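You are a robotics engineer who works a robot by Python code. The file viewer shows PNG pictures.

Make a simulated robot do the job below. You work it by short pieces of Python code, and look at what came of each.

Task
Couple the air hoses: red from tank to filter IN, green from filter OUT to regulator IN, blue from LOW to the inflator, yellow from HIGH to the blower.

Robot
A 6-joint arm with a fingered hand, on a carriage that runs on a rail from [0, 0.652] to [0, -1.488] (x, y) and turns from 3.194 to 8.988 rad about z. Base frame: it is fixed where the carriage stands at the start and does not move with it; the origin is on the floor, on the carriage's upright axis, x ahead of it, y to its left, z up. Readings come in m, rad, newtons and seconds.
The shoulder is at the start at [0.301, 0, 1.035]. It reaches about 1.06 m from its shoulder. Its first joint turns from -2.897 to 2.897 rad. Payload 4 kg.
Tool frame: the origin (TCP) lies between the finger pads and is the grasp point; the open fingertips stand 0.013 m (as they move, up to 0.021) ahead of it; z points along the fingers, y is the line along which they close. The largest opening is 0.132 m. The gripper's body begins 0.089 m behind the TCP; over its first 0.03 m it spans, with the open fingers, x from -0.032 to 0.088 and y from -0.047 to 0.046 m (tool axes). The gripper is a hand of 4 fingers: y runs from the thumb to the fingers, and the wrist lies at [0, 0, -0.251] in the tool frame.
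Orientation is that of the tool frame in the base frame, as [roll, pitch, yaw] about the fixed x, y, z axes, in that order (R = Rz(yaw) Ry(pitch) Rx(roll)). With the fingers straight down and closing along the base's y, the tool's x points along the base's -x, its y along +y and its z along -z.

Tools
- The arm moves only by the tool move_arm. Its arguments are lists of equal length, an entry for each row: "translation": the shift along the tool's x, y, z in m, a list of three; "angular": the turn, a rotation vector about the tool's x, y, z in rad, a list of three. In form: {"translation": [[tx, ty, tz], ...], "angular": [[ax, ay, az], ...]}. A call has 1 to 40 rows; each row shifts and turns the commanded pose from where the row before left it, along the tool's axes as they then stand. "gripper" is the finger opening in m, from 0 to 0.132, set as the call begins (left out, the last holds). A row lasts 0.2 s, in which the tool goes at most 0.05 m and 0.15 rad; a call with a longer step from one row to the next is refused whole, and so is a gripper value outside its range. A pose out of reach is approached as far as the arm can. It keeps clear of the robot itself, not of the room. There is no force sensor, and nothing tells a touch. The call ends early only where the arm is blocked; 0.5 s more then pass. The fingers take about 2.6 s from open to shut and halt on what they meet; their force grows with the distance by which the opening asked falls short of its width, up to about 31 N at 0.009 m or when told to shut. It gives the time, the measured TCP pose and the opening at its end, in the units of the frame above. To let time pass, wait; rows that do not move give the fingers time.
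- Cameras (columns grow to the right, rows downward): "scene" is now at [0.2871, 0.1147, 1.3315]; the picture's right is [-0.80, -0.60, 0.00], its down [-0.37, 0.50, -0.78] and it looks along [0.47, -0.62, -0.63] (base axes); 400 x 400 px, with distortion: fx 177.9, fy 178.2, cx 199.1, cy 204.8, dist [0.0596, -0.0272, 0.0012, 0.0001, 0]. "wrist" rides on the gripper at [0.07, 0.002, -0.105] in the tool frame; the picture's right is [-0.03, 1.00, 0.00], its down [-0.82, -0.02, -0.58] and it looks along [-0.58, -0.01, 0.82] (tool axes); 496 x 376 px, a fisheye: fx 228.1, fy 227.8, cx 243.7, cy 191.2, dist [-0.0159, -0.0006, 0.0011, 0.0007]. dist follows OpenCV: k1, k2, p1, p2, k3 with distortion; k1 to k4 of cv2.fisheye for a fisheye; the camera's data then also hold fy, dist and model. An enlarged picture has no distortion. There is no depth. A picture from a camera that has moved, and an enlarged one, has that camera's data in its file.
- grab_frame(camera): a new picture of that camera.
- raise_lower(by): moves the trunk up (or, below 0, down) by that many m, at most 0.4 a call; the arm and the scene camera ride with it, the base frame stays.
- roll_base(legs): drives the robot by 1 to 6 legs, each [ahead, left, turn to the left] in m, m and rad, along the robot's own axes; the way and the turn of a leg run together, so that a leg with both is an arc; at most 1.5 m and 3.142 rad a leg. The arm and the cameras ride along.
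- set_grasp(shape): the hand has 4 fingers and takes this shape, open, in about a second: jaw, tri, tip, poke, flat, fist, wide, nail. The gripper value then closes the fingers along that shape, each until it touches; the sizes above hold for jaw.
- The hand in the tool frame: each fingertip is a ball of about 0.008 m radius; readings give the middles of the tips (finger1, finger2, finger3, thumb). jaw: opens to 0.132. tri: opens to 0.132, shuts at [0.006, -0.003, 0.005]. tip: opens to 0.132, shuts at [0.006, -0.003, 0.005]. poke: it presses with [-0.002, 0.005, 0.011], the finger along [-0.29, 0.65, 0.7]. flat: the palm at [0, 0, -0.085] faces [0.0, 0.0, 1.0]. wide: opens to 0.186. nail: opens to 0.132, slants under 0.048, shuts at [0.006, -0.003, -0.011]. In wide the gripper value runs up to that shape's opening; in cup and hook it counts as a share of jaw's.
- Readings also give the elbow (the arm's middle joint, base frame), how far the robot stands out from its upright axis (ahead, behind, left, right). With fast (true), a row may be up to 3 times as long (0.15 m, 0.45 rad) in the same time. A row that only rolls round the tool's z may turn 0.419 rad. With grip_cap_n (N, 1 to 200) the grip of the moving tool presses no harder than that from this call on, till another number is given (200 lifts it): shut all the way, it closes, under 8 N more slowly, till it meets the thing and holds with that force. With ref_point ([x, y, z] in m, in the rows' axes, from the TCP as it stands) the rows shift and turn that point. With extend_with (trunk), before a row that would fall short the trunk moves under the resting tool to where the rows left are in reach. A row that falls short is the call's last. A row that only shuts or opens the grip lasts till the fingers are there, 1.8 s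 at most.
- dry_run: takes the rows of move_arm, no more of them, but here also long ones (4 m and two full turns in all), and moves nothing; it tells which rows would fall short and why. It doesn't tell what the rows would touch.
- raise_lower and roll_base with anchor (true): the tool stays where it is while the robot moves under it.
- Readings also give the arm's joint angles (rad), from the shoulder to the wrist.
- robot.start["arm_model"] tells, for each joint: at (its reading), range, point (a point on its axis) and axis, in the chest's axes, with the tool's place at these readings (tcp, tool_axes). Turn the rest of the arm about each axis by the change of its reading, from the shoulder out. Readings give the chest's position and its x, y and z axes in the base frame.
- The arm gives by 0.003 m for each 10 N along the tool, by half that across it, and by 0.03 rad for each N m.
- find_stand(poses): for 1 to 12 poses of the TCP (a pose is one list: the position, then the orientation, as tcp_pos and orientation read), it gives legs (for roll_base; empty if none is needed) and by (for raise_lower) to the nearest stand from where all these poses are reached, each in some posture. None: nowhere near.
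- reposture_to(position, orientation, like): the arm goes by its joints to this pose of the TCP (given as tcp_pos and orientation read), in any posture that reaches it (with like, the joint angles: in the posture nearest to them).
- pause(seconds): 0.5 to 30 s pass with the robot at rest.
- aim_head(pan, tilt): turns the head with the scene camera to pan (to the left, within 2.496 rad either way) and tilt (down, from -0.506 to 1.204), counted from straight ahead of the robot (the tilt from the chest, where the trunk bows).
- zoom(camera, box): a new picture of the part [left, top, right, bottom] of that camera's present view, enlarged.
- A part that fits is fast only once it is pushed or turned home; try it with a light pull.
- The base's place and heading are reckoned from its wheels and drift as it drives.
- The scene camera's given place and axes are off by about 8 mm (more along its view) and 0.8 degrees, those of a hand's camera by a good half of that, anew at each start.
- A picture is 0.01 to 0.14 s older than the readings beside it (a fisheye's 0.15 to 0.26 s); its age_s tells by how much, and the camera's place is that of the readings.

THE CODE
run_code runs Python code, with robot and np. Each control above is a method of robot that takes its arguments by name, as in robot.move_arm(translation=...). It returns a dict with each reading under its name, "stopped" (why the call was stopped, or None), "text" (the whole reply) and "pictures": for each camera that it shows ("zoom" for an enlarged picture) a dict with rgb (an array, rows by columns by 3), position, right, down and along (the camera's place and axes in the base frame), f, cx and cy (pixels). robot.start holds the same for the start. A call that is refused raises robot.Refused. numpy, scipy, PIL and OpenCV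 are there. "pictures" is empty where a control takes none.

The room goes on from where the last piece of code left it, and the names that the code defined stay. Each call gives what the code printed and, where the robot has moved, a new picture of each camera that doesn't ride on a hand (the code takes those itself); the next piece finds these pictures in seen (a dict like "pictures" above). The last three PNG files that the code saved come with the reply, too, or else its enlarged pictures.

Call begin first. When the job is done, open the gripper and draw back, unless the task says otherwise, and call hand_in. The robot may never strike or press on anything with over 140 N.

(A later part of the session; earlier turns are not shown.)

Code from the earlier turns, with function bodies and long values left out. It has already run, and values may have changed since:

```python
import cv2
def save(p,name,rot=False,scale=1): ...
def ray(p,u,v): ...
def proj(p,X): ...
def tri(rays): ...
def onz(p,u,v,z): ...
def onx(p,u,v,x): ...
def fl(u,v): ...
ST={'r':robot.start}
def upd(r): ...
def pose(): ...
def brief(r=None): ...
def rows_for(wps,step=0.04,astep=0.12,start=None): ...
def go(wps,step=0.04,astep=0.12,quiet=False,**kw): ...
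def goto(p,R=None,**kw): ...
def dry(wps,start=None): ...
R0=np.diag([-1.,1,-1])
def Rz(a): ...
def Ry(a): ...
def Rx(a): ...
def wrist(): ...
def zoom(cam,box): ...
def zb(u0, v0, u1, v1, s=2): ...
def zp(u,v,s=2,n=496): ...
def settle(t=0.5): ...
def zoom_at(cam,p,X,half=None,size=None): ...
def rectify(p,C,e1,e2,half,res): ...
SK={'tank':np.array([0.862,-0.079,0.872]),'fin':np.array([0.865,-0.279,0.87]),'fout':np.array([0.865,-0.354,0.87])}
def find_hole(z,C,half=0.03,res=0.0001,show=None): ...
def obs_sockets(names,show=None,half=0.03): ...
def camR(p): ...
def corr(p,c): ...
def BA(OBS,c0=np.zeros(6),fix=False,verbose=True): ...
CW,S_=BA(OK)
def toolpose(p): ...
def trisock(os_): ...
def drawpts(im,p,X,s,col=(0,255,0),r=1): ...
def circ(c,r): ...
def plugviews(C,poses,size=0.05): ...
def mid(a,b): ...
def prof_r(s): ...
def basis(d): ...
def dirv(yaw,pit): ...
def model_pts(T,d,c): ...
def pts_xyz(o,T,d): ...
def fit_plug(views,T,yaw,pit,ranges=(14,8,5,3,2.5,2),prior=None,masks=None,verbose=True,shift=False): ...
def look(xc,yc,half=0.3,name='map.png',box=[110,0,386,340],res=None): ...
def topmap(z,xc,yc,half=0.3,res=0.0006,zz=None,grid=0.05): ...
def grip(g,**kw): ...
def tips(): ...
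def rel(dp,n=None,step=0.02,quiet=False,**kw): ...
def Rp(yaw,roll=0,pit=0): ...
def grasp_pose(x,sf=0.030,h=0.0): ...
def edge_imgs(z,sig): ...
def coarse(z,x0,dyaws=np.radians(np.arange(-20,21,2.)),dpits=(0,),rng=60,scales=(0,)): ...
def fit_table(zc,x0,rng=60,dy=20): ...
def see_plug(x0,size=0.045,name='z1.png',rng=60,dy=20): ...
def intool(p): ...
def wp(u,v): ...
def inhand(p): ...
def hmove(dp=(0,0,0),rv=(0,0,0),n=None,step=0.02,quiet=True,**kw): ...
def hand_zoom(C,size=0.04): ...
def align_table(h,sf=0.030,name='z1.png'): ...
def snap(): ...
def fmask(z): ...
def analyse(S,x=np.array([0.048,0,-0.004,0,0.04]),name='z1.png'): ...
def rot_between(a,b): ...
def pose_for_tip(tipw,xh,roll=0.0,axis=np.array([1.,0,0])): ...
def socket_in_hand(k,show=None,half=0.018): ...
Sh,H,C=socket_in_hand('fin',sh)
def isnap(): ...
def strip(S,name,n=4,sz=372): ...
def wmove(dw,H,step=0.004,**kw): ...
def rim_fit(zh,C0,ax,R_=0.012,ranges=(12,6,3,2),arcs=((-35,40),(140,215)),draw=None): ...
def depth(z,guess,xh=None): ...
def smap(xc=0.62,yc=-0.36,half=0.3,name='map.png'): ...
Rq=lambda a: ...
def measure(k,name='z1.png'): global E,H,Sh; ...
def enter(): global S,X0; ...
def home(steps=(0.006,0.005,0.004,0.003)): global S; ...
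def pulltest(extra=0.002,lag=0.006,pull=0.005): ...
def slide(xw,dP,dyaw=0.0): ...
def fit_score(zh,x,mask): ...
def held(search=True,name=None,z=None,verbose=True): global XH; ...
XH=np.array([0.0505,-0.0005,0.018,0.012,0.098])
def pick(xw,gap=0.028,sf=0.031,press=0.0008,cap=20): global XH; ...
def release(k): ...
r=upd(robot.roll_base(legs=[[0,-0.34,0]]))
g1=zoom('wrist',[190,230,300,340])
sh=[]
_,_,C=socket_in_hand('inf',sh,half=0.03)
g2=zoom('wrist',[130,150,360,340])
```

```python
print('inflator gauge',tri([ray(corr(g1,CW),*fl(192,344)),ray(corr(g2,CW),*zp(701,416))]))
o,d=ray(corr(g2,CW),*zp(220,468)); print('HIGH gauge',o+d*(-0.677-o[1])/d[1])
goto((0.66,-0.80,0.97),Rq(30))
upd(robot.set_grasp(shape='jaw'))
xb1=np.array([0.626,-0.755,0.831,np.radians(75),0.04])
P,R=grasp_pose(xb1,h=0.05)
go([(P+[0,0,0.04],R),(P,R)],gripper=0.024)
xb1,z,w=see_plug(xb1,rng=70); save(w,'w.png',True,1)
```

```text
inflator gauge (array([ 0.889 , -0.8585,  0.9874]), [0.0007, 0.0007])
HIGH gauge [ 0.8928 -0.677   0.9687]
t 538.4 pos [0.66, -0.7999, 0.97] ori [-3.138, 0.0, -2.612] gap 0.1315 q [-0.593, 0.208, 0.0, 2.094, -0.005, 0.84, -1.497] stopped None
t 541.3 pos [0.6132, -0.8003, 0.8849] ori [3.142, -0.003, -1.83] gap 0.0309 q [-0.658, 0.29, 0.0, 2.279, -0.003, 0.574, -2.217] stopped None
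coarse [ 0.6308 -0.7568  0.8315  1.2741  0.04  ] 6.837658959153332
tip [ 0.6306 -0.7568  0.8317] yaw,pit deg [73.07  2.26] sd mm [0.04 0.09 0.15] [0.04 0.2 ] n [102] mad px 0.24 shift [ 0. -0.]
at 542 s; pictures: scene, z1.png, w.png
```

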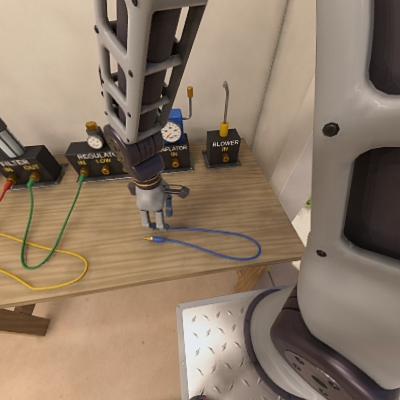

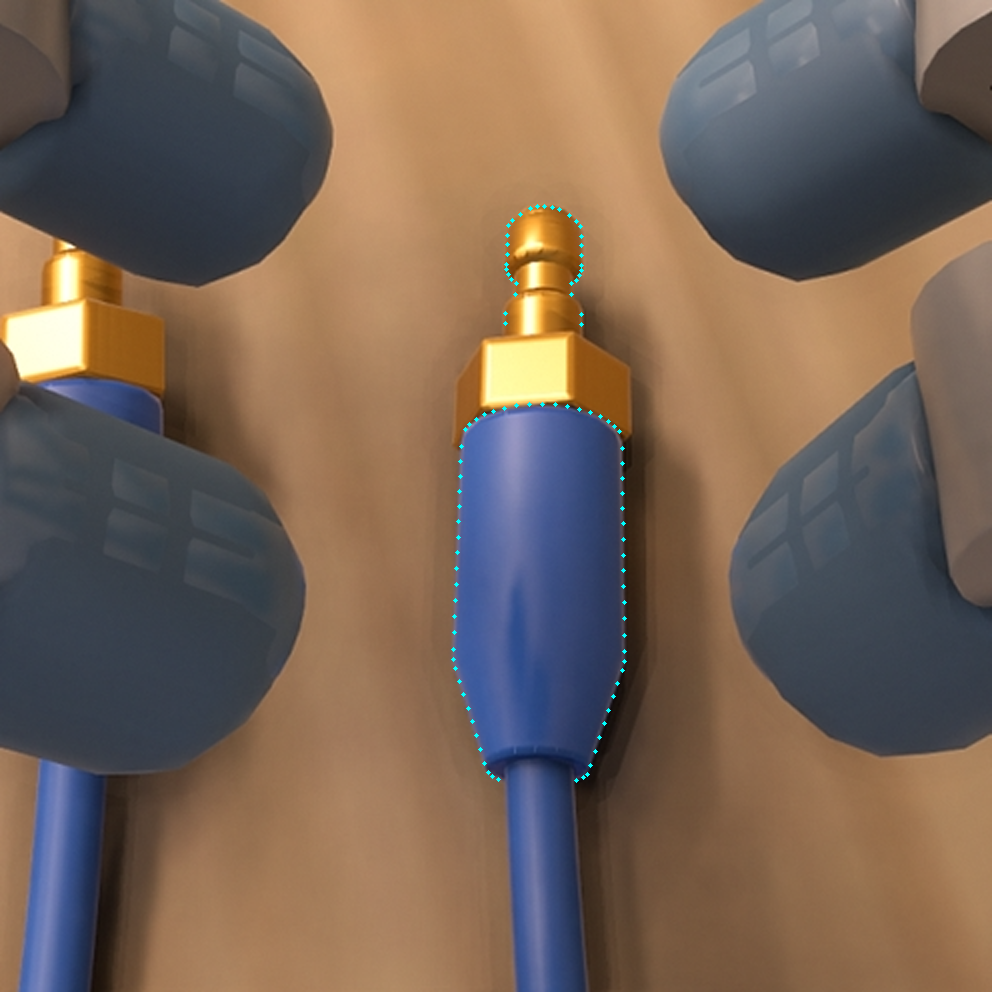

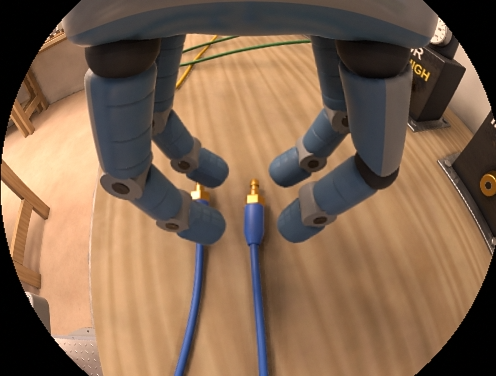

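```python
slide(xb1,(0.095,0.0),np.radians(-18))
hmove((0,0,0.03))
upd(robot.set_grasp(shape='nail')); grip(0.028); settle()
p,R=pose(); yaw=xb1[3]+np.radians(-18)
xb1=np.array([p[0]+0.048*np.cos(yaw),p[1]+0.048*np.sin(yaw),0.831,yaw,0.04])
P,R=grasp_pose(xb1,h=0.045); goto(P,R)
xb1,z,w=see_plug(xb1,rng=90); save(w,'w.png',True,2)
```

```text
tip [ 0.0482  0.0003 -0.0291] yaw,pit deg [-0.05  2.59] sd mm [0.1  0.03 0.12] [0.04 0.16] n [101] mad px 0.25 shift [-0. -0.]
[ 0.0002  0.0003 -0.0291]
t 544.7 pos [0.6165, -0.803, 0.8351] ori [-3.14, -0.005, -1.866] gap 0.0225 q [-0.646, 0.4, 0.0, 2.307, -0.003, 0.436, -2.192] stopped None
t 549.0 pos [0.7109, -0.8047, 0.8367] ori [3.137, 0.002, -2.185] gap 0.0002 q [-0.522, 0.511, 0.0, 2.073, 0.009, 0.557, -2.009] stopped None
t 557.6 pos [0.7107, -0.805, 0.8805] ori [3.137, 0.002, -2.185] gap 0.0286 q [-0.52, 0.429, 0.0, 2.054, 0.007, 0.656, -2.009] stopped None
coarse [ 0.7396 -0.7639  0.8315  0.9262  0.04  ] 6.998541705021431
tip [ 0.739  -0.7639  0.8323] yaw,pit deg [53.69  3.29] sd mm [0.07 0.09 0.15] [0.04 0.19] n [102] mad px 0.19 shift [-0. -0.]
at 558 s; pictures: scene, z1.png, w.png
```

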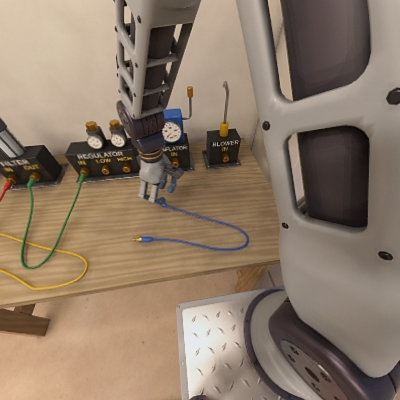

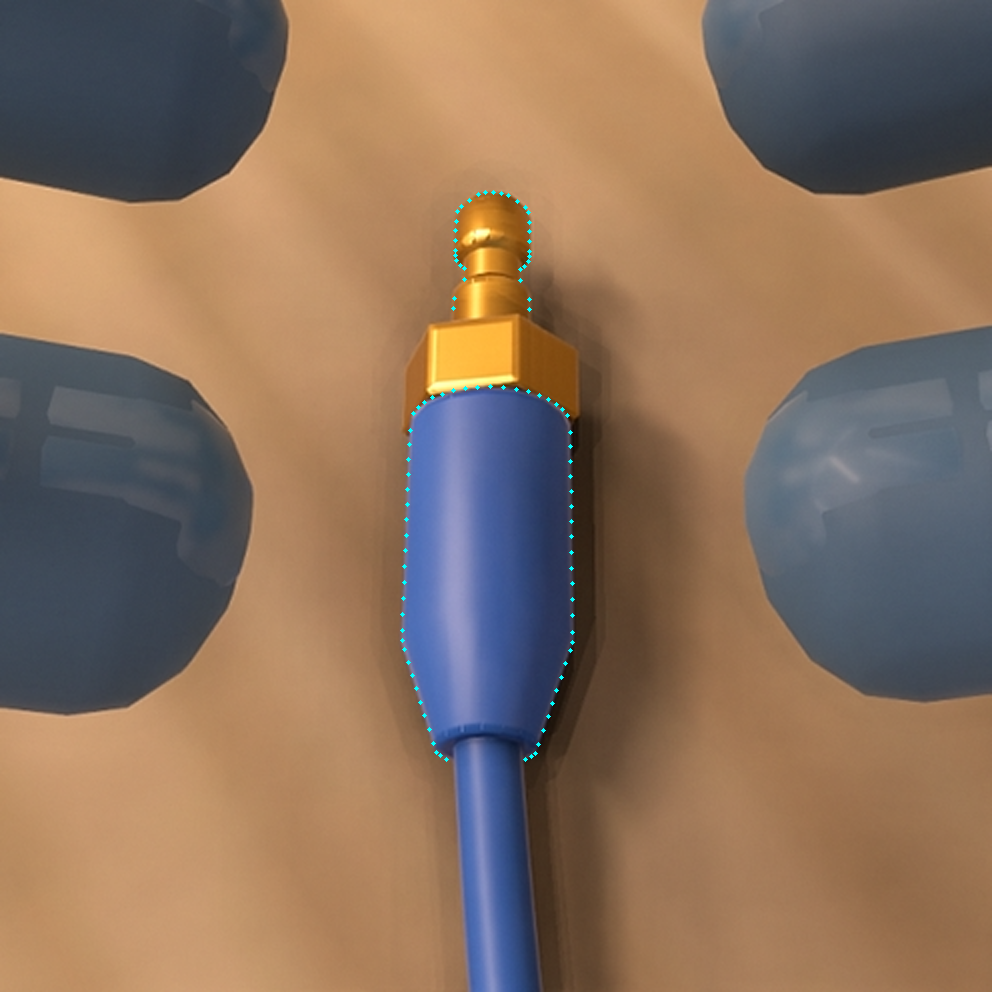

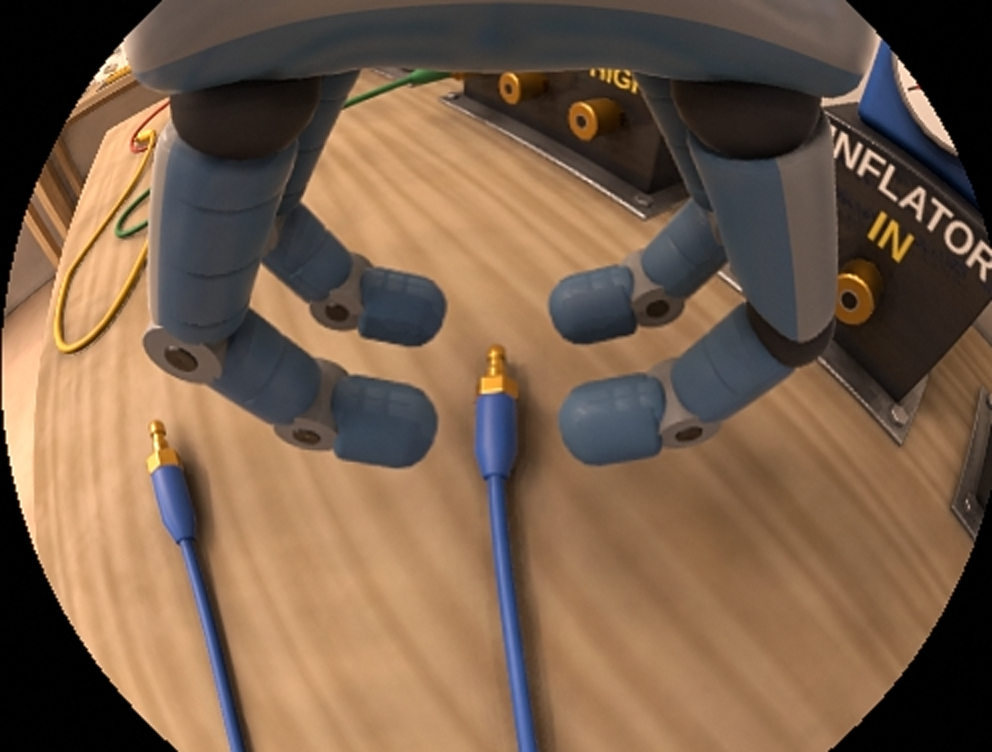

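```python
def fmask(z):
    zh=inhand(z); t=z.get('tips',np.array(ST['r']['fingertips'])); m=np.zeros(z['rgb'].shape[:2],np.uint8)
    for q in t:
        c=R0@np.array([np.sign(q[0])*0.018,q[1],-0.011])
        for a in np.arange(0,0.04,0.003):
            X=c+[0,np.sign(c[1])*a,0.2*a]; u,v=proj(zh,X)
            r=0.0098*zh['f']/((X-zh['position'])@zh['along'])
            cv2.circle(m,(int(u),int(v)),int(r),1,-1)
    return m>0
pick(xb1)
```

```text
tip [ 0.048  -0.0002 -0.0123] yaw,pit deg [-0.26  3.22] sd mm [0.1  0.03 0.12] [0.04 0.18] n [98] mad px 0.25 shift [-0. -0.]
offset [-0.001   0.     -0.0123] z at front pair -0.014032219190370326 tcp [0.7112, -0.8032, 0.8439]
t 560.8 pos [0.7089, -0.8043, 0.8166] ori [-3.133, -0.002, -2.197] gap 0.0287 q [-0.531, 0.545, 0.0, 2.087, -0.016, 0.508, -1.963] stopped None
t 561.3 tip [50.9478 -1.1484 14.8776] yaw/pit [-0.3  2.9] at front pair s,y,z [33.  -1.  13.2] gaps f/r [27.6 29.3] z [-11.4 -11.6 -11.  -11.1] tcpz 0.8163
t 563.5 tip [50.7118  0.4265 16.3011] yaw/pit [1.3 4.3] at front pair s,y,z [32.8 -0.3 13.8] gaps f/r [11.6  2.1] z [-11.7 -11.1 -11.  -11.1] tcpz 0.8161
t 564.8 tip [50.8778  0.2645 16.1059] yaw/pit [1.2 4.2] at front pair s,y,z [33.  -0.4 13.7] gaps f/r [11.6  2.1] z [-11.7 -11.1 -11.  -11.1] tcpz 0.8299
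t 566.1 tip [50.5161 -0.1306 19.2014] yaw/pit [1.3 6.5] at front pair s,y,z [32.7 -0.9 15.5] gaps f/r [8.  0.7] z [-10.8 -13.1 -12.2 -11.1] tcpz 0.8299
held tip mm [50.5451 -0.1263 19.2105] yaw/pit [1.27 6.53] scores [np.float64(7.58), np.float64(7.58), np.float64(4.24)]
at 566 s; pictures: scene, z3.png, z1.png
```

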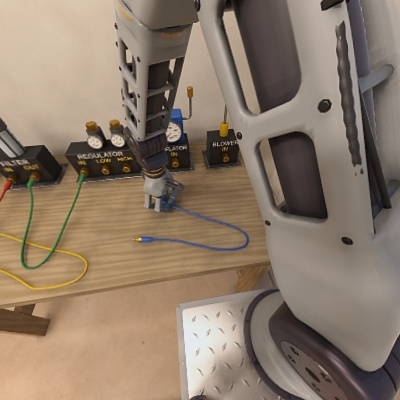

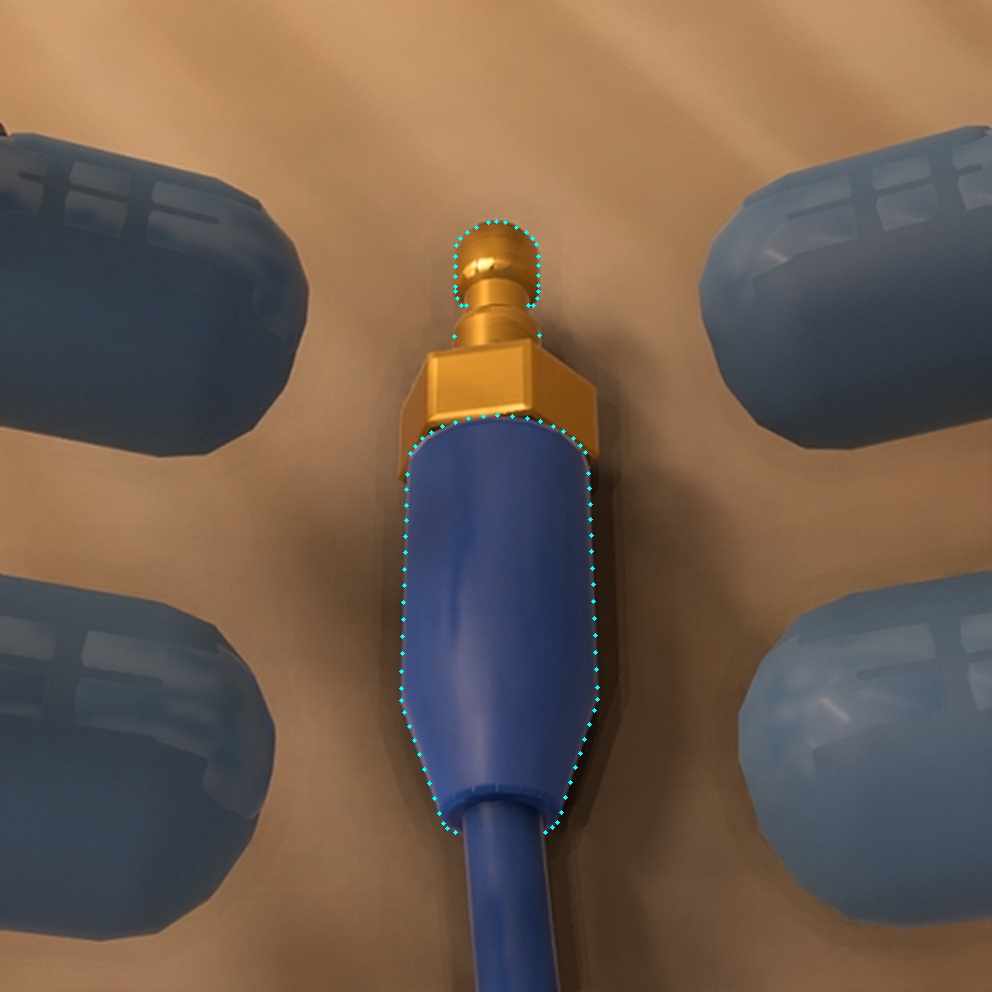

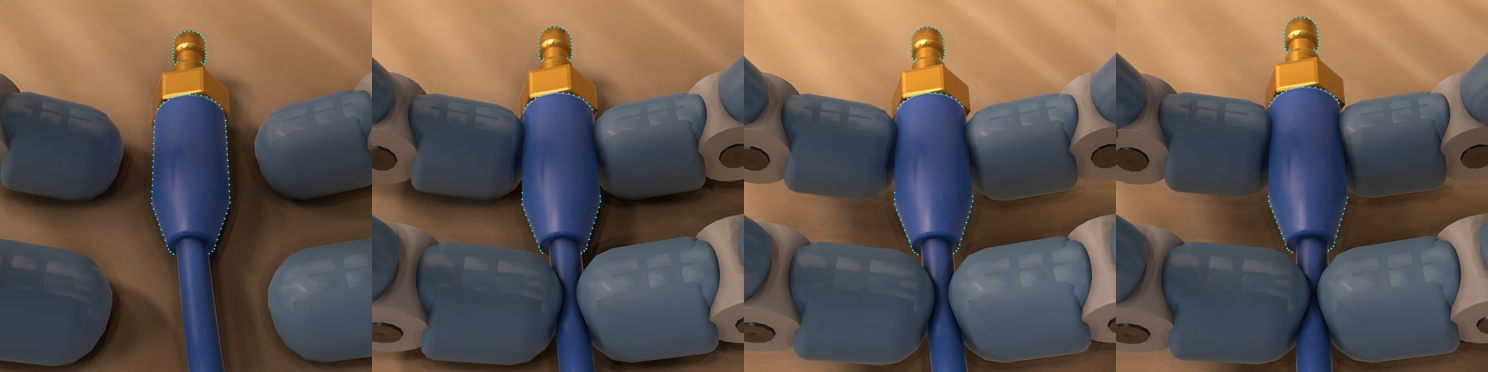

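```python
def regrip(dz,dx=0.0,cap=20):
    global XH
    grip(0.0,grip_cap_n=6)
    hmove((0,0,-0.014+dz),step=0.007); grip(0.024); settle()
    if dx: hmove((dx,0,0)); settle()
    S=[snap()]
    grip(0.0,grip_cap_n=5); settle(0.8); S.append(snap())
    hmove((0,0,0.014),step=0.007); settle(); S.append(snap())
    grip(0.0,grip_cap_n=cap); settle(0.6); S.append(snap())
    analyse(S,np.array([0.049,0,0.0138,0,0.04]))
    XH=np.array([0.049,-0.0005,0.0148,0,0.05]); held(z=S[-1])
regrip(0.0015,0.001)
```

```text
t 570.1 tip [49.3433 -0.5168 14.6607] yaw/pit [1.  2.9] at front pair s,y,z [31.4 -1.1 13.1] gaps f/r [23.8 24. ] z [-11.2 -10.9 -11.3 -11.1] tcpz 0.8184
t 572.5 tip [49.2666  1.4607 15.7447] yaw/pit [2.5 4.1] at front pair s,y,z [31.4  0.1 13.5] gaps f/r [11.9  2.8] z [-10.8 -11.4 -10.7 -10.5] tcpz 0.8183
t 573.8 tip [49.2823  1.4963 15.7542] yaw/pit [2.5 4.2] at front pair s,y,z [31.4  0.1 13.5] gaps f/r [11.9  2.8] z [-10.8 -11.4 -10.7 -10.5] tcpz 0.8318
t 575.0 tip [49.0211  0.8297 18.2807] yaw/pit [2.1 6.3] at front pair s,y,z [31.2 -0.3 14.8] gaps f/r [ 9.4 -0.8] z [-10.6 -12.2 -11.8 -11.2] tcpz 0.8318
held tip mm [49.0223  0.8295 18.2788] yaw/pit [2.13 6.33] scores [np.float64(7.67), np.float64(7.67), np.float64(7.05)]
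at 575 s; pictures: scene, z1.png
```

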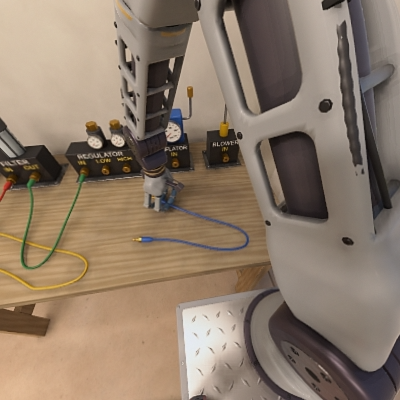

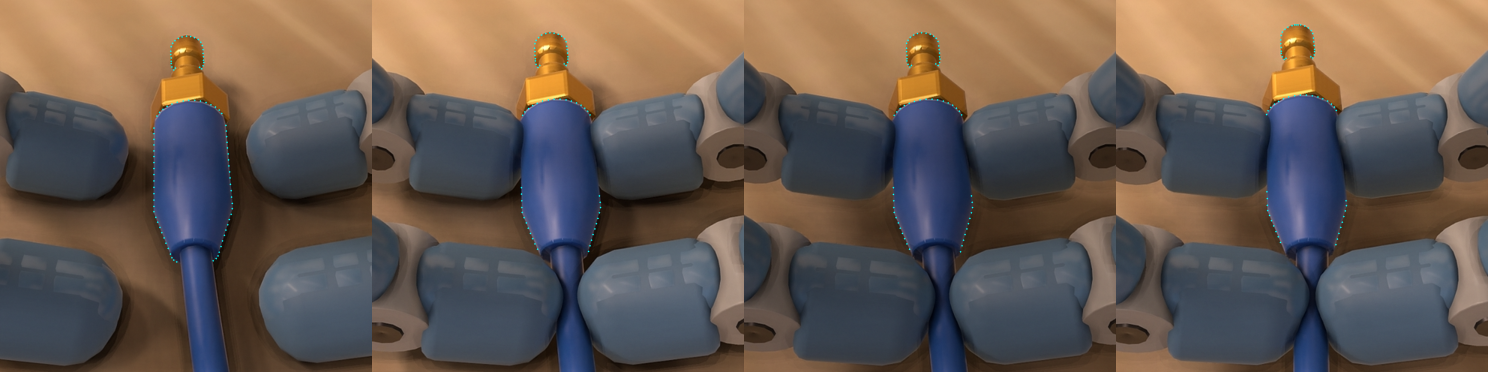

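```python
regrip(0.0013,0.0)
```

```text
t 578.1 tip [48.4473 -0.4241 10.3863] yaw/pit [ 2.  -0.9] at front pair s,y,z [30.5 -1.5 10.9] gaps f/r [23.6 24.5] z [-10.5 -11.3 -11.3 -10.9] tcpz 0.8192
t 580.7 tip [48.5141 -0.2841 14.8945] yaw/pit [1.4 6. ] at front pair s,y,z [30.7 -1.  11.7] gaps f/r [10.5  1.7] z [ -9.5 -11.3 -10.4 -10.9] tcpz 0.8192
t 582.1 tip [48.5756 -0.2498 14.7806] yaw/pit [1.5 6. ] at front pair s,y,z [30.8 -1.  11.6] gaps f/r [10.5  1.7] z [ -9.5 -11.3 -10.4 -10.9] tcpz 0.8327
t 583.3 tip [48.6226 -0.0709 15.6092] yaw/pit [1.6 6.8] at front pair s,y,z [30.9 -0.9 11.9] gaps f/r [10.5  1.7] z [ -9.5 -11.3 -11.  -10.9] tcpz 0.8328
held tip mm [48.6048 -0.0718 15.6028] yaw/pit [1.61 6.81] scores [np.float64(7.69), np.float64(7.69), np.float64(7.69)]
at 583 s; pictures: scene, z1.png
```

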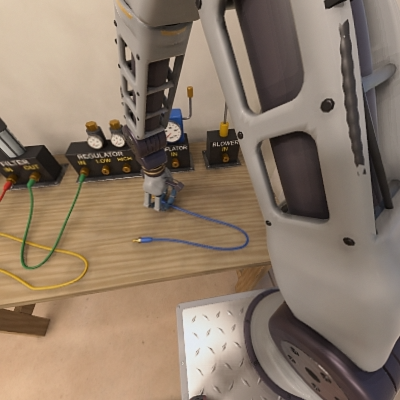

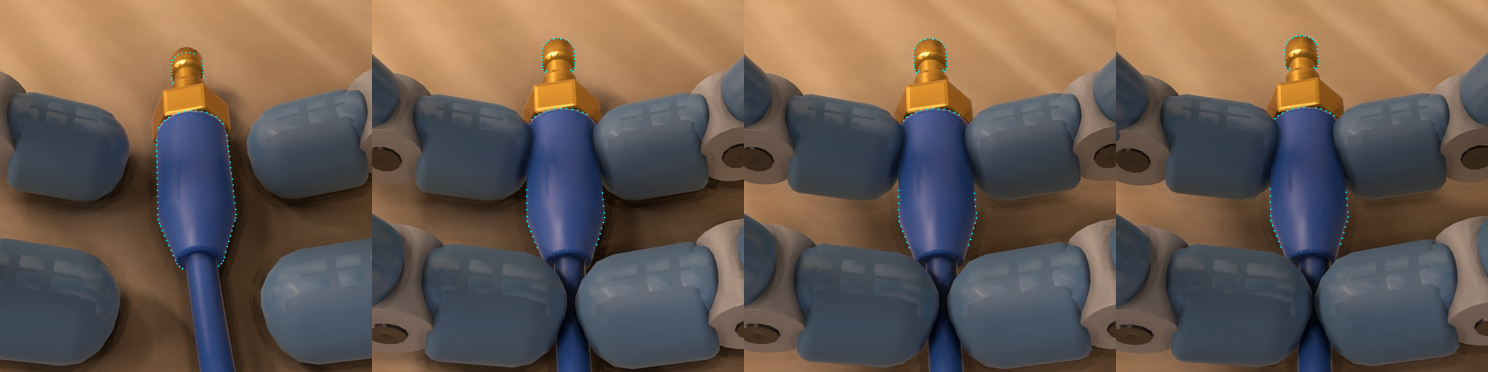

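```python
grip(0.0,grip_cap_n=6)
hmove((0,0,-0.014),step=0.007); grip(0.024); settle()
hmove((-0.0007,0,-0.001),(0,-0.04,0)); settle()
S=[snap()]
grip(0.0,grip_cap_n=5); settle(0.8); S.append(snap())
hmove((0,0,0.014),step=0.007); settle(); S.append(snap())
grip(0.0,grip_cap_n=20); settle(0.6); S.append(snap())
analyse(S,np.array([0.049,0,0.0125,0,0.02]))
XH=np.array([0.049,-0.0005,0.0138,0,0.04]); held(z=S[-1])
```

```text
t 591.9 tip [50.9412  0.2668 10.3539] yaw/pit [ 1.8 -0.4] at front pair s,y,z [33.  -0.8 10.6] gaps f/r [22.5 24.6] z [-11.7 -10.7 -10.8 -11.7] tcpz 0.8187
t 594.4 tip [50.753   0.0286 12.8709] yaw/pit [1.1 3.1] at front pair s,y,z [32.8 -0.6 11.1] gaps f/r [10.9  2.1] z [ -9.5 -11.3 -11.7  -9.6] tcpz 0.8189
t 595.8 tip [50.7597  0.1375 12.4663] yaw/pit [1.4 3. ] at front pair s,y,z [32.8 -0.7 10.8] gaps f/r [10.9  1. ] z [-10.  -11.3 -11.7  -9.6] tcpz 0.8324
t 597.1 tip [50.7359  0.0769 12.7583] yaw/pit [2.  2.3] at front pair s,y,z [32.8 -1.1 11.4] gaps f/r [ 9.7 -0.7] z [-11.1 -12.5 -12.  -10.9] tcpz 0.8324
held tip mm [50.717   0.0781 12.7702] yaw/pit [2.01 2.34] scores [np.float64(7.64), np.float64(7.64), np.float64(6.65)]
at 597 s; pictures: scene, z1.png
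```

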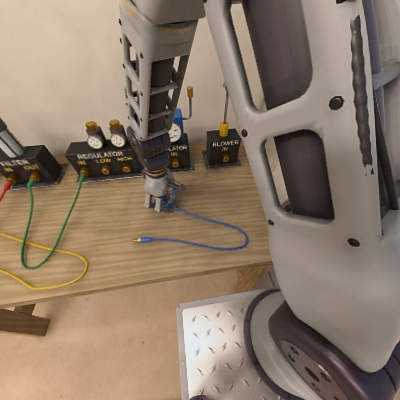

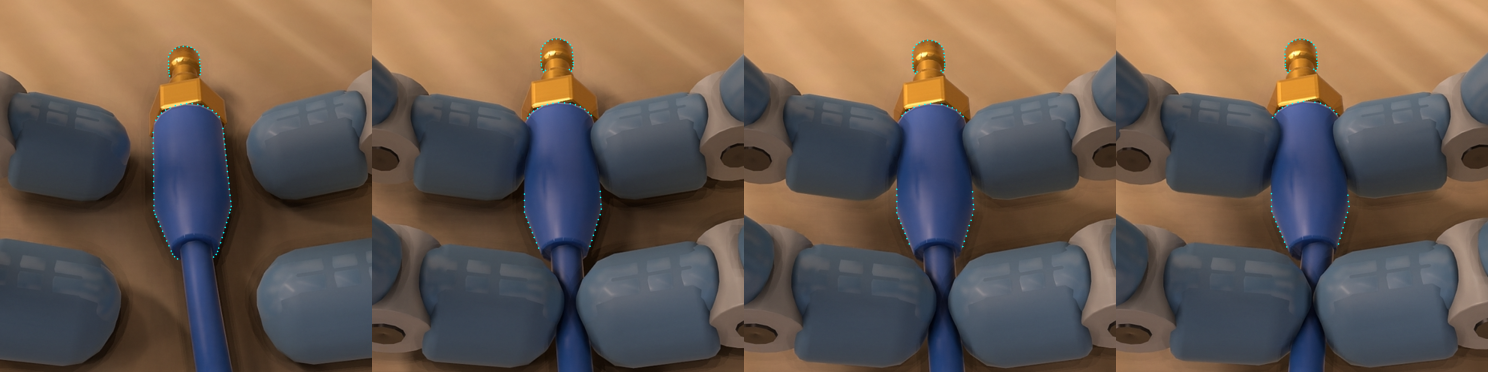

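```python
x0=XH.copy(); settle(6); held()
if np.linalg.norm(XH[:3]-x0[:3])<0.0006:
    hmove((0,0,0.028),step=0.008)
    P,R=pose_for_tip(SK['inf']-[0.025,0,0],XH)
    go([((0.75,-0.81,0.875),Rq(35)),(P+[-0.015,0.012,0.008],Rq(12)),(P-[0.006,0,0],R),(P,R)],step=0.015,astep=0.06)
    measure('inf'); save(wrist(),'w.png',True,2)
```

```text
held tip mm [50.8099  0.0813 12.684 ] yaw/pit [2.   2.34] scores [np.float64(7.61), np.float64(7.61), np.float64(7.61)]
t 608.5 pos [0.791, -0.8575, 0.8579] ori [3.135, -0.047, 3.102] gap 0.0044 q [-0.347, 0.569, 0.0, 1.874, 0.035, 0.74, -1.204] stopped None
held tip mm [51.4686  0.083  12.2086] yaw/pit [1.97 2.59] scores [np.float64(7.57), np.float64(7.56), np.float64(7.56)]
inf world by size [ 0.8679 -0.8589  0.8712] rms 0.062 | tool [ 0.7913 -0.857   0.8579] hand rot deg [ 0.47  2.73 -2.3 ]
bore - tip (world axes) mm [24.6727  0.2124  3.5772] plug dir [ 1.     -0.0058 -0.0024]
at 610 s; pictures: scene, z1.png, w.png
```

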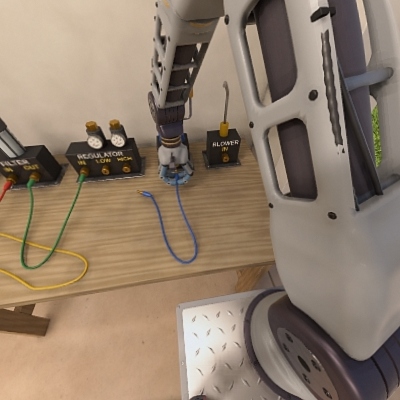

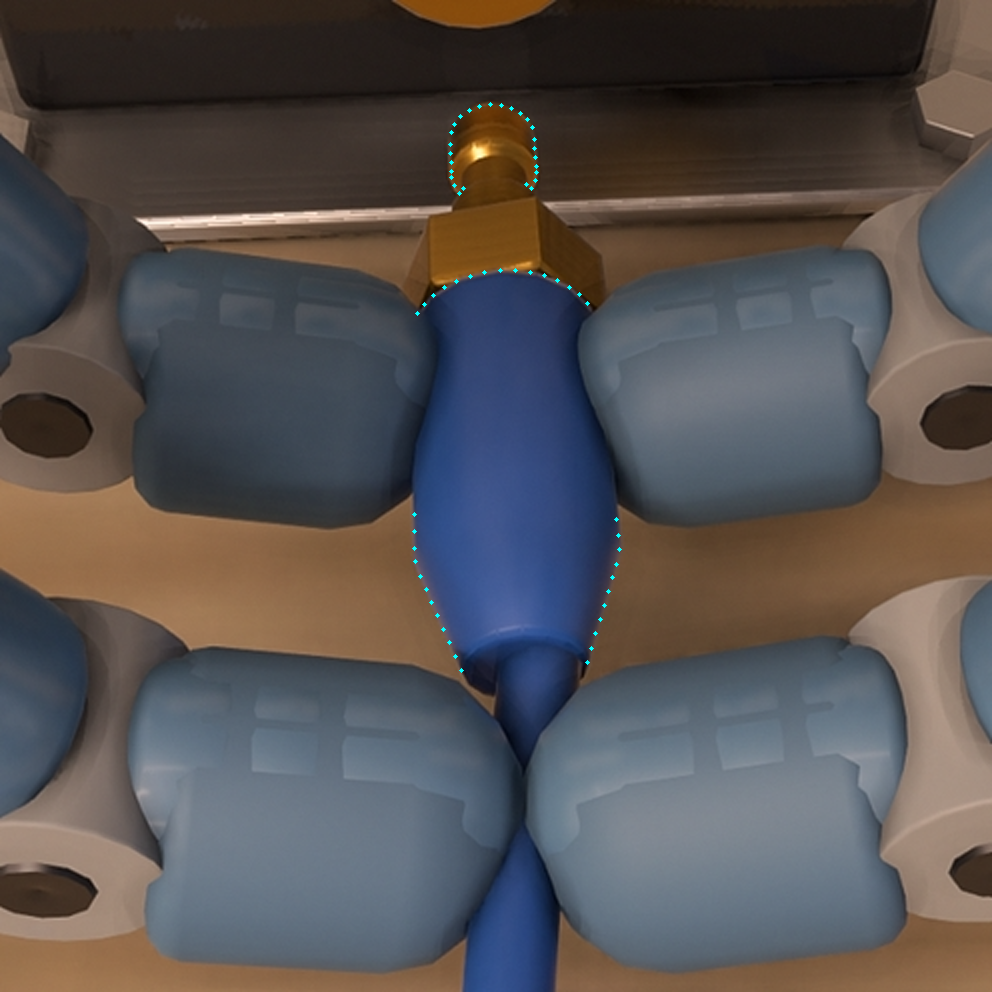

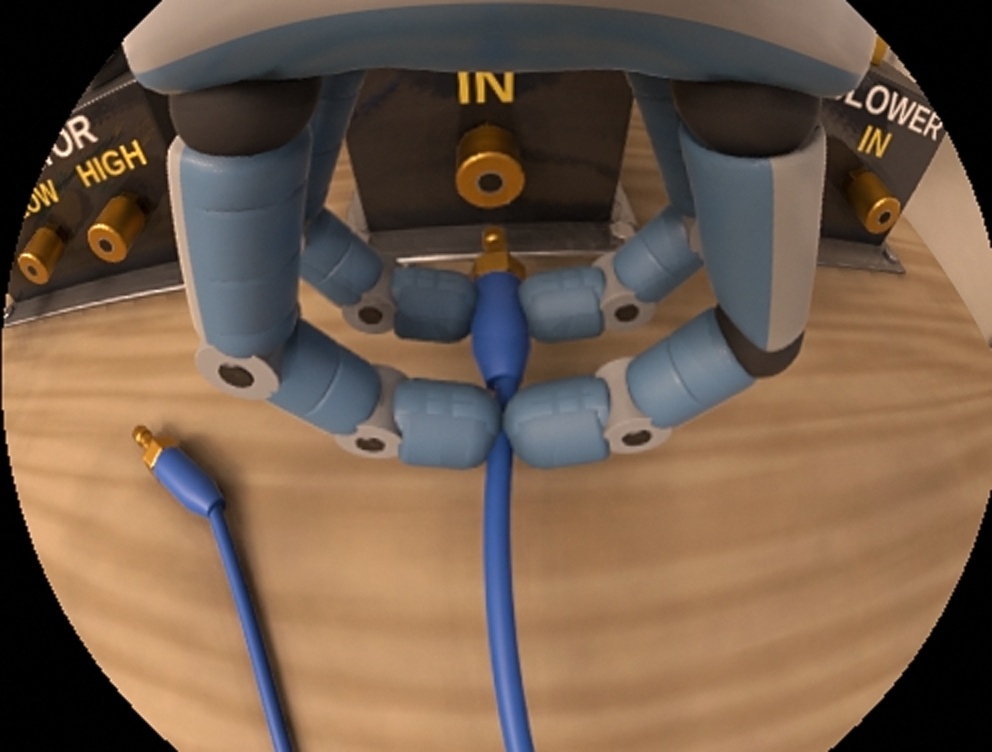

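```python
wmove((0.002,E[1],E[2]),H); measure('inf',name='z2.png')
if np.abs(E[1:]).max()<0.002: enter()
```

```text
held tip mm [51.4363  0.0397 12.4731] yaw/pit [2.02 3.02] scores [np.float64(7.61), np.float64(7.61), np.float64(7.6)]
inf world by size [ 0.8668 -0.8582  0.8711] rms 0.063 | tool [ 0.7922 -0.8567  0.8612] hand rot deg [ 0.43  2.66 -2.22]
bore - tip (world axes) mm [22.7239  0.5491 -0.1089] plug dir [ 1.     -0.0038  0.0065]
[0.0181 0.0014 0.0024]
[0.0223 0.002  0.0005]
[0.026  0.0009 0.0014]
[0.0274 0.0018 0.0012]
at 617 s; pictures: scene, z2.png, z1.png
```

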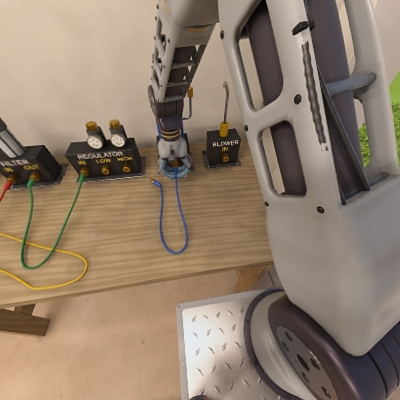

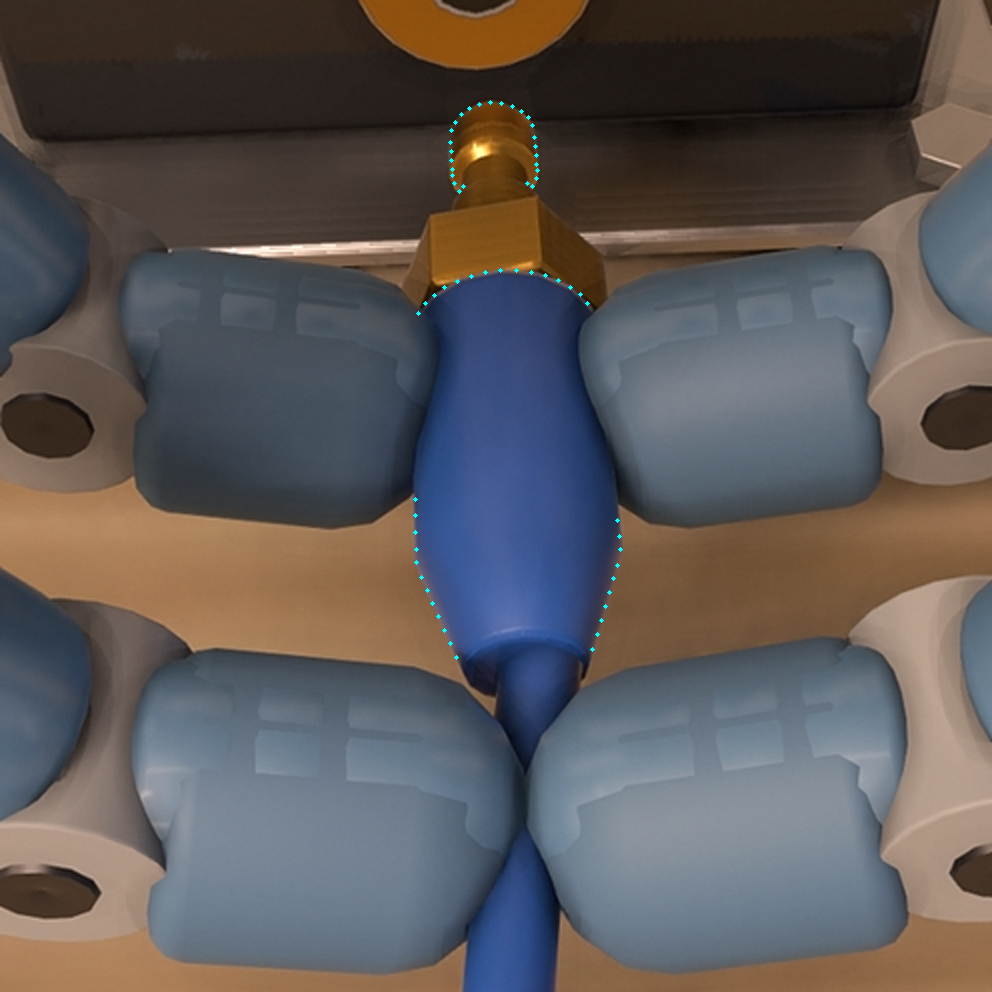

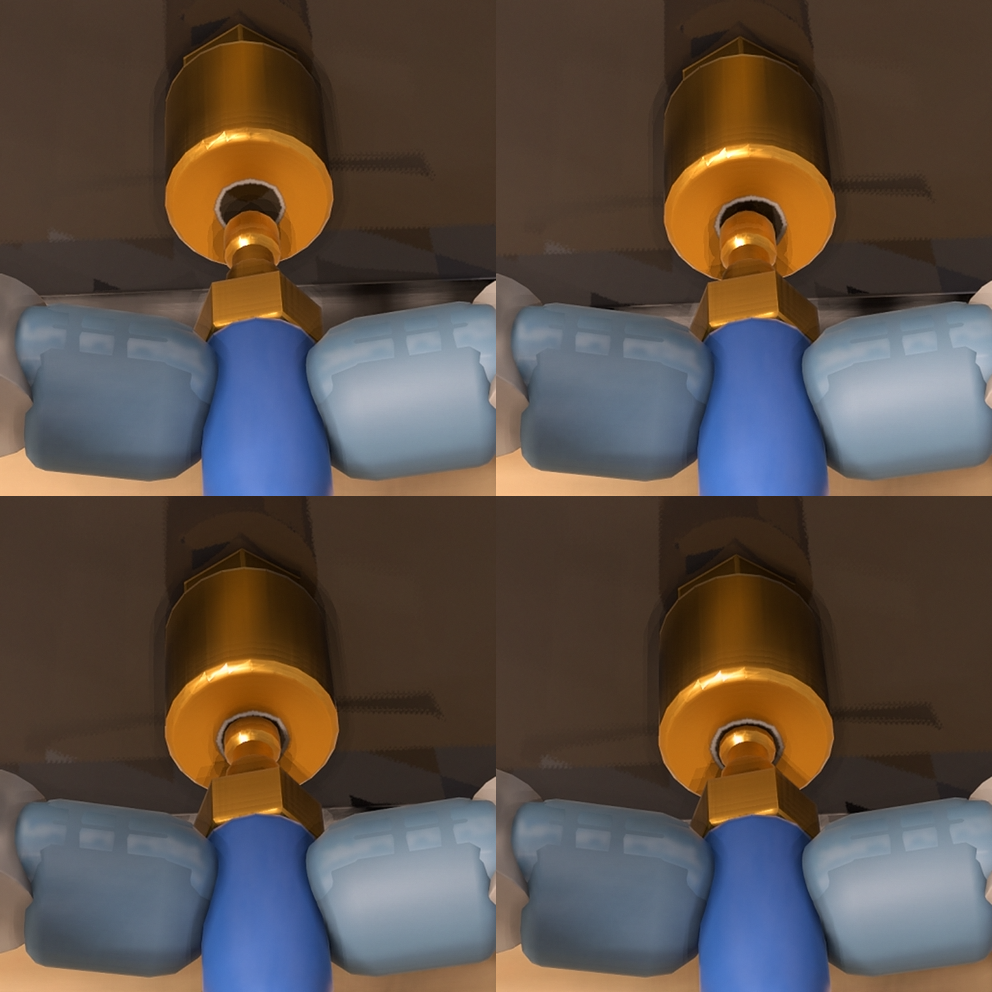

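```python
home()
```

```text
[0.0336 0.0037 0.0011] depth by readings 10.9
[0.0367 0.0011 0.0004] depth by readings 14.0
[0.0392 0.0026 0.0017] depth by readings 16.5
[0.042  0.0017 0.0014] depth by readings 19.3
at 622 s; pictures: scene, z1.png
```

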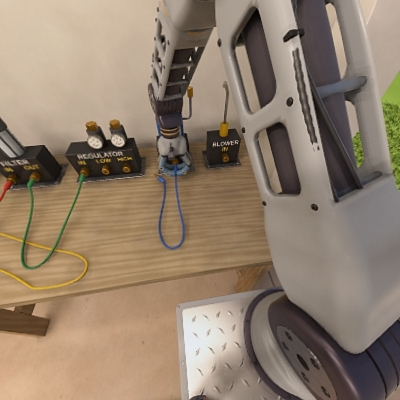

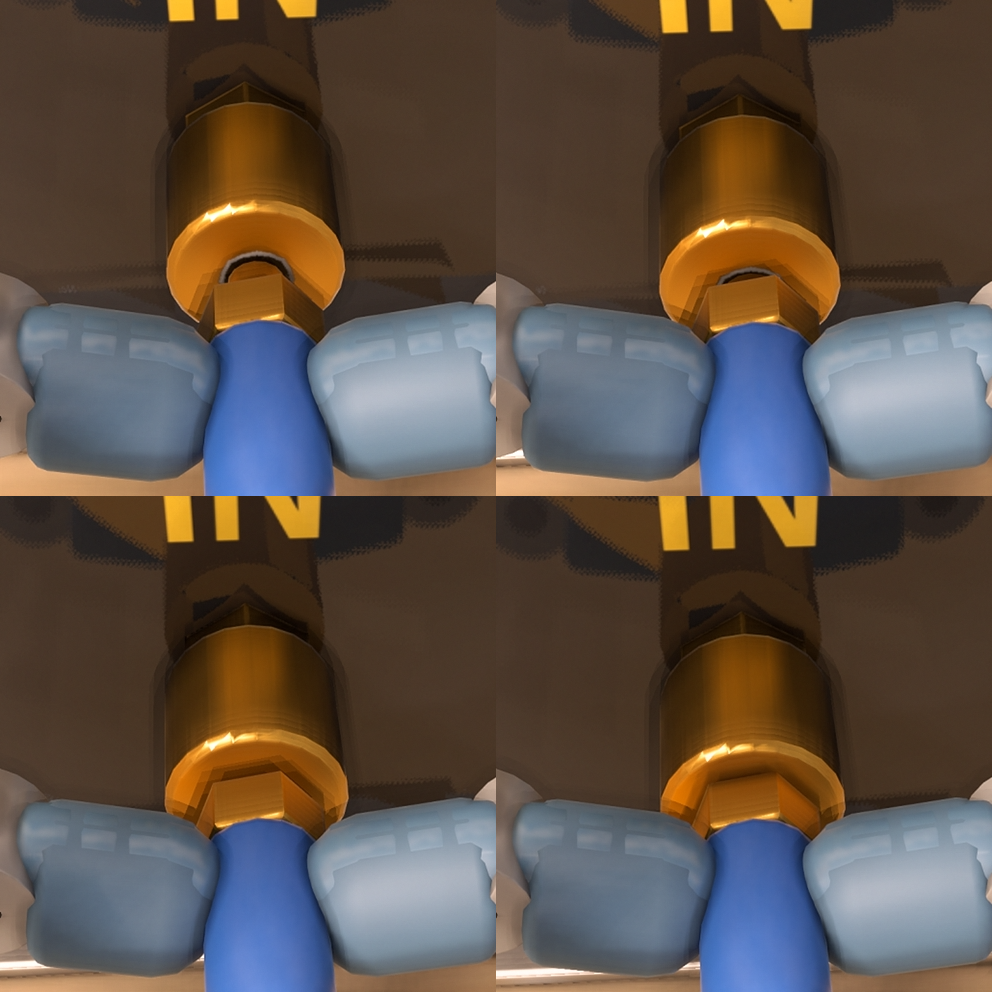

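```python
pulltest(lag=0.007)
```

```text
push depth by readings 19.5
eased depth by readings 19.0
pull depth by readings 18.3
eased depth by readings 18.6
at 627 s; pictures: scene, z1.png
```

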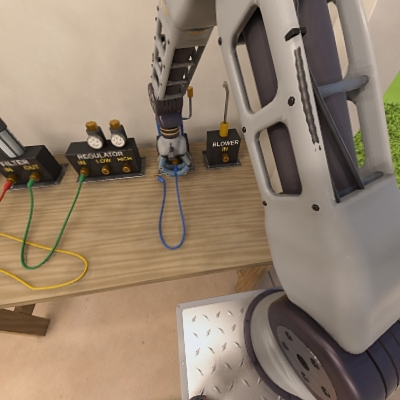

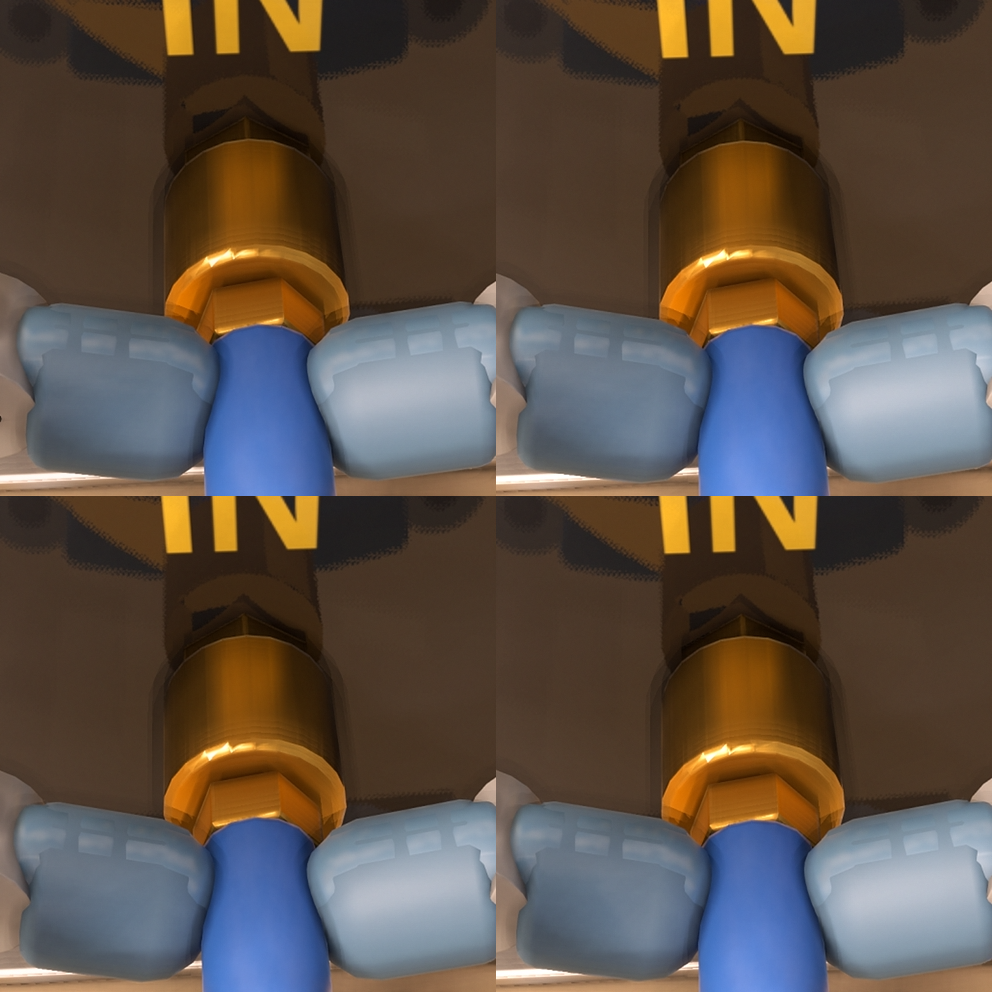

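```python
release('inf')
goto((0.70,-0.80,0.98),R0,gripper=0.132); settle(1.5)
z=look(0.75,-0.80,0.17)
```

```text
[0.8348, -0.8577, 0.861]
t 631.5 pos [0.761, -0.8609, 0.9319] ori [3.141, 0.003, 3.14] gap 0.0283 q [-0.375, 0.384, 0.0, 1.953, 0.002, 0.803, -1.19] stopped None
t 633.0 pos [0.7001, -0.8003, 0.9813] ori [-3.14, 0.006, -3.14] gap 0.0937 q [-0.545, 0.26, 0.0, 1.981, -0.005, 0.897, -1.018] stopped None
at 635 s; pictures: scene, z1.png, map.png
```

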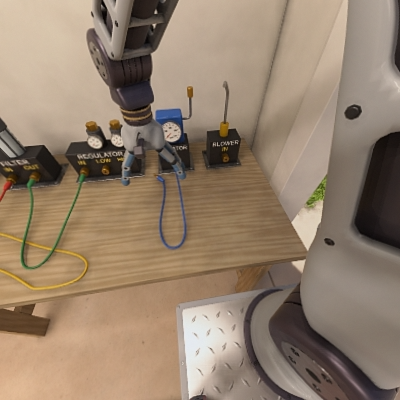

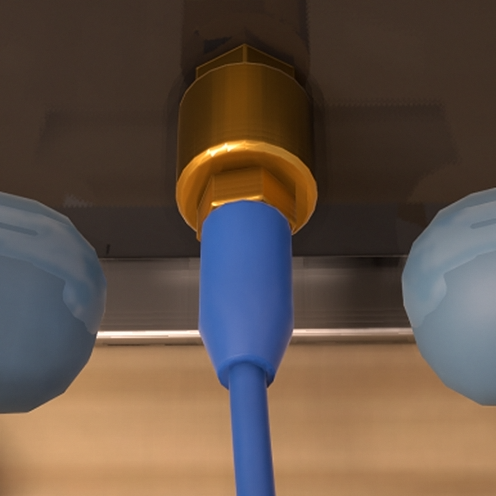

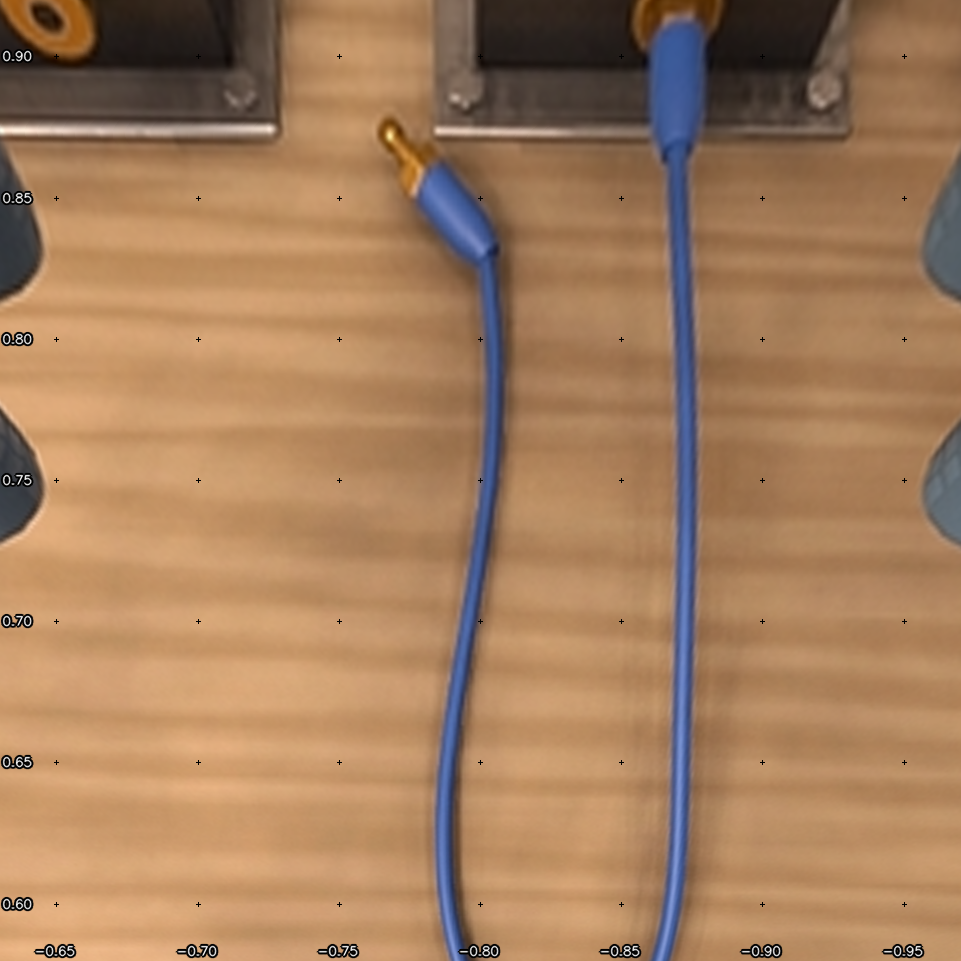

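```python
goto((0.74,-0.803,0.90),Rq(-3),gripper=0.018); settle(2)
goto((0.74,-0.803,0.85),Rq(-3)); settle()
z=look(0.745,-0.803,0.05,box=[190,120,300,290],name='z2.png')
goto((0.74,-0.803,0.83),Rq(-3),step=0.01); goto((0.74,-0.803,0.8172),Rq(-3),step=0.007); settle(); S=[snap()]
grip(0.0,grip_cap_n=6); settle(0.6); tips(); S.append(snap())
hmove((-0.012,0.005,0.004),step=0.006); settle(); S.append(snap())
strip(S,'z1.png',3,400)
```

```text
t 636.1 pos [0.7395, -0.8046, 0.8997] ori [-3.139, -0.004, 3.096] gap 0.0929 q [-0.496, 0.443, 0.0, 1.958, 0.0, 0.744, -1.025] stopped None
t 639.0 pos [0.7402, -0.7996, 0.8477] ori [3.137, 0.004, 3.097] gap 0.0174 q [-0.501, 0.529, 0.0, 1.988, 0.002, 0.62, -1.021] stopped None
t 640.9 pos [0.7401, -0.8036, 0.8314] ori [-3.137, -0.002, 3.082] gap 0.0174 q [-0.497, 0.56, 0.0, 1.993, -0.005, 0.592, -1.004] stopped None
t 641.8 pos [0.7398, -0.8051, 0.8179] ori [3.139, 0.0, 3.091] gap 0.0175 q [-0.494, 0.585, 0.0, 2.0, 0.005, 0.555, -1.026] stopped None
gap 0.0 [[0.0182, 0.0083, -0.009], [-0.018, 0.0082, -0.0092], [-0.0178, -0.0098, -0.0097], [0.0186, -0.0073, -0.01]]
at 646 s; pictures: scene, z2.png, z1.png
```

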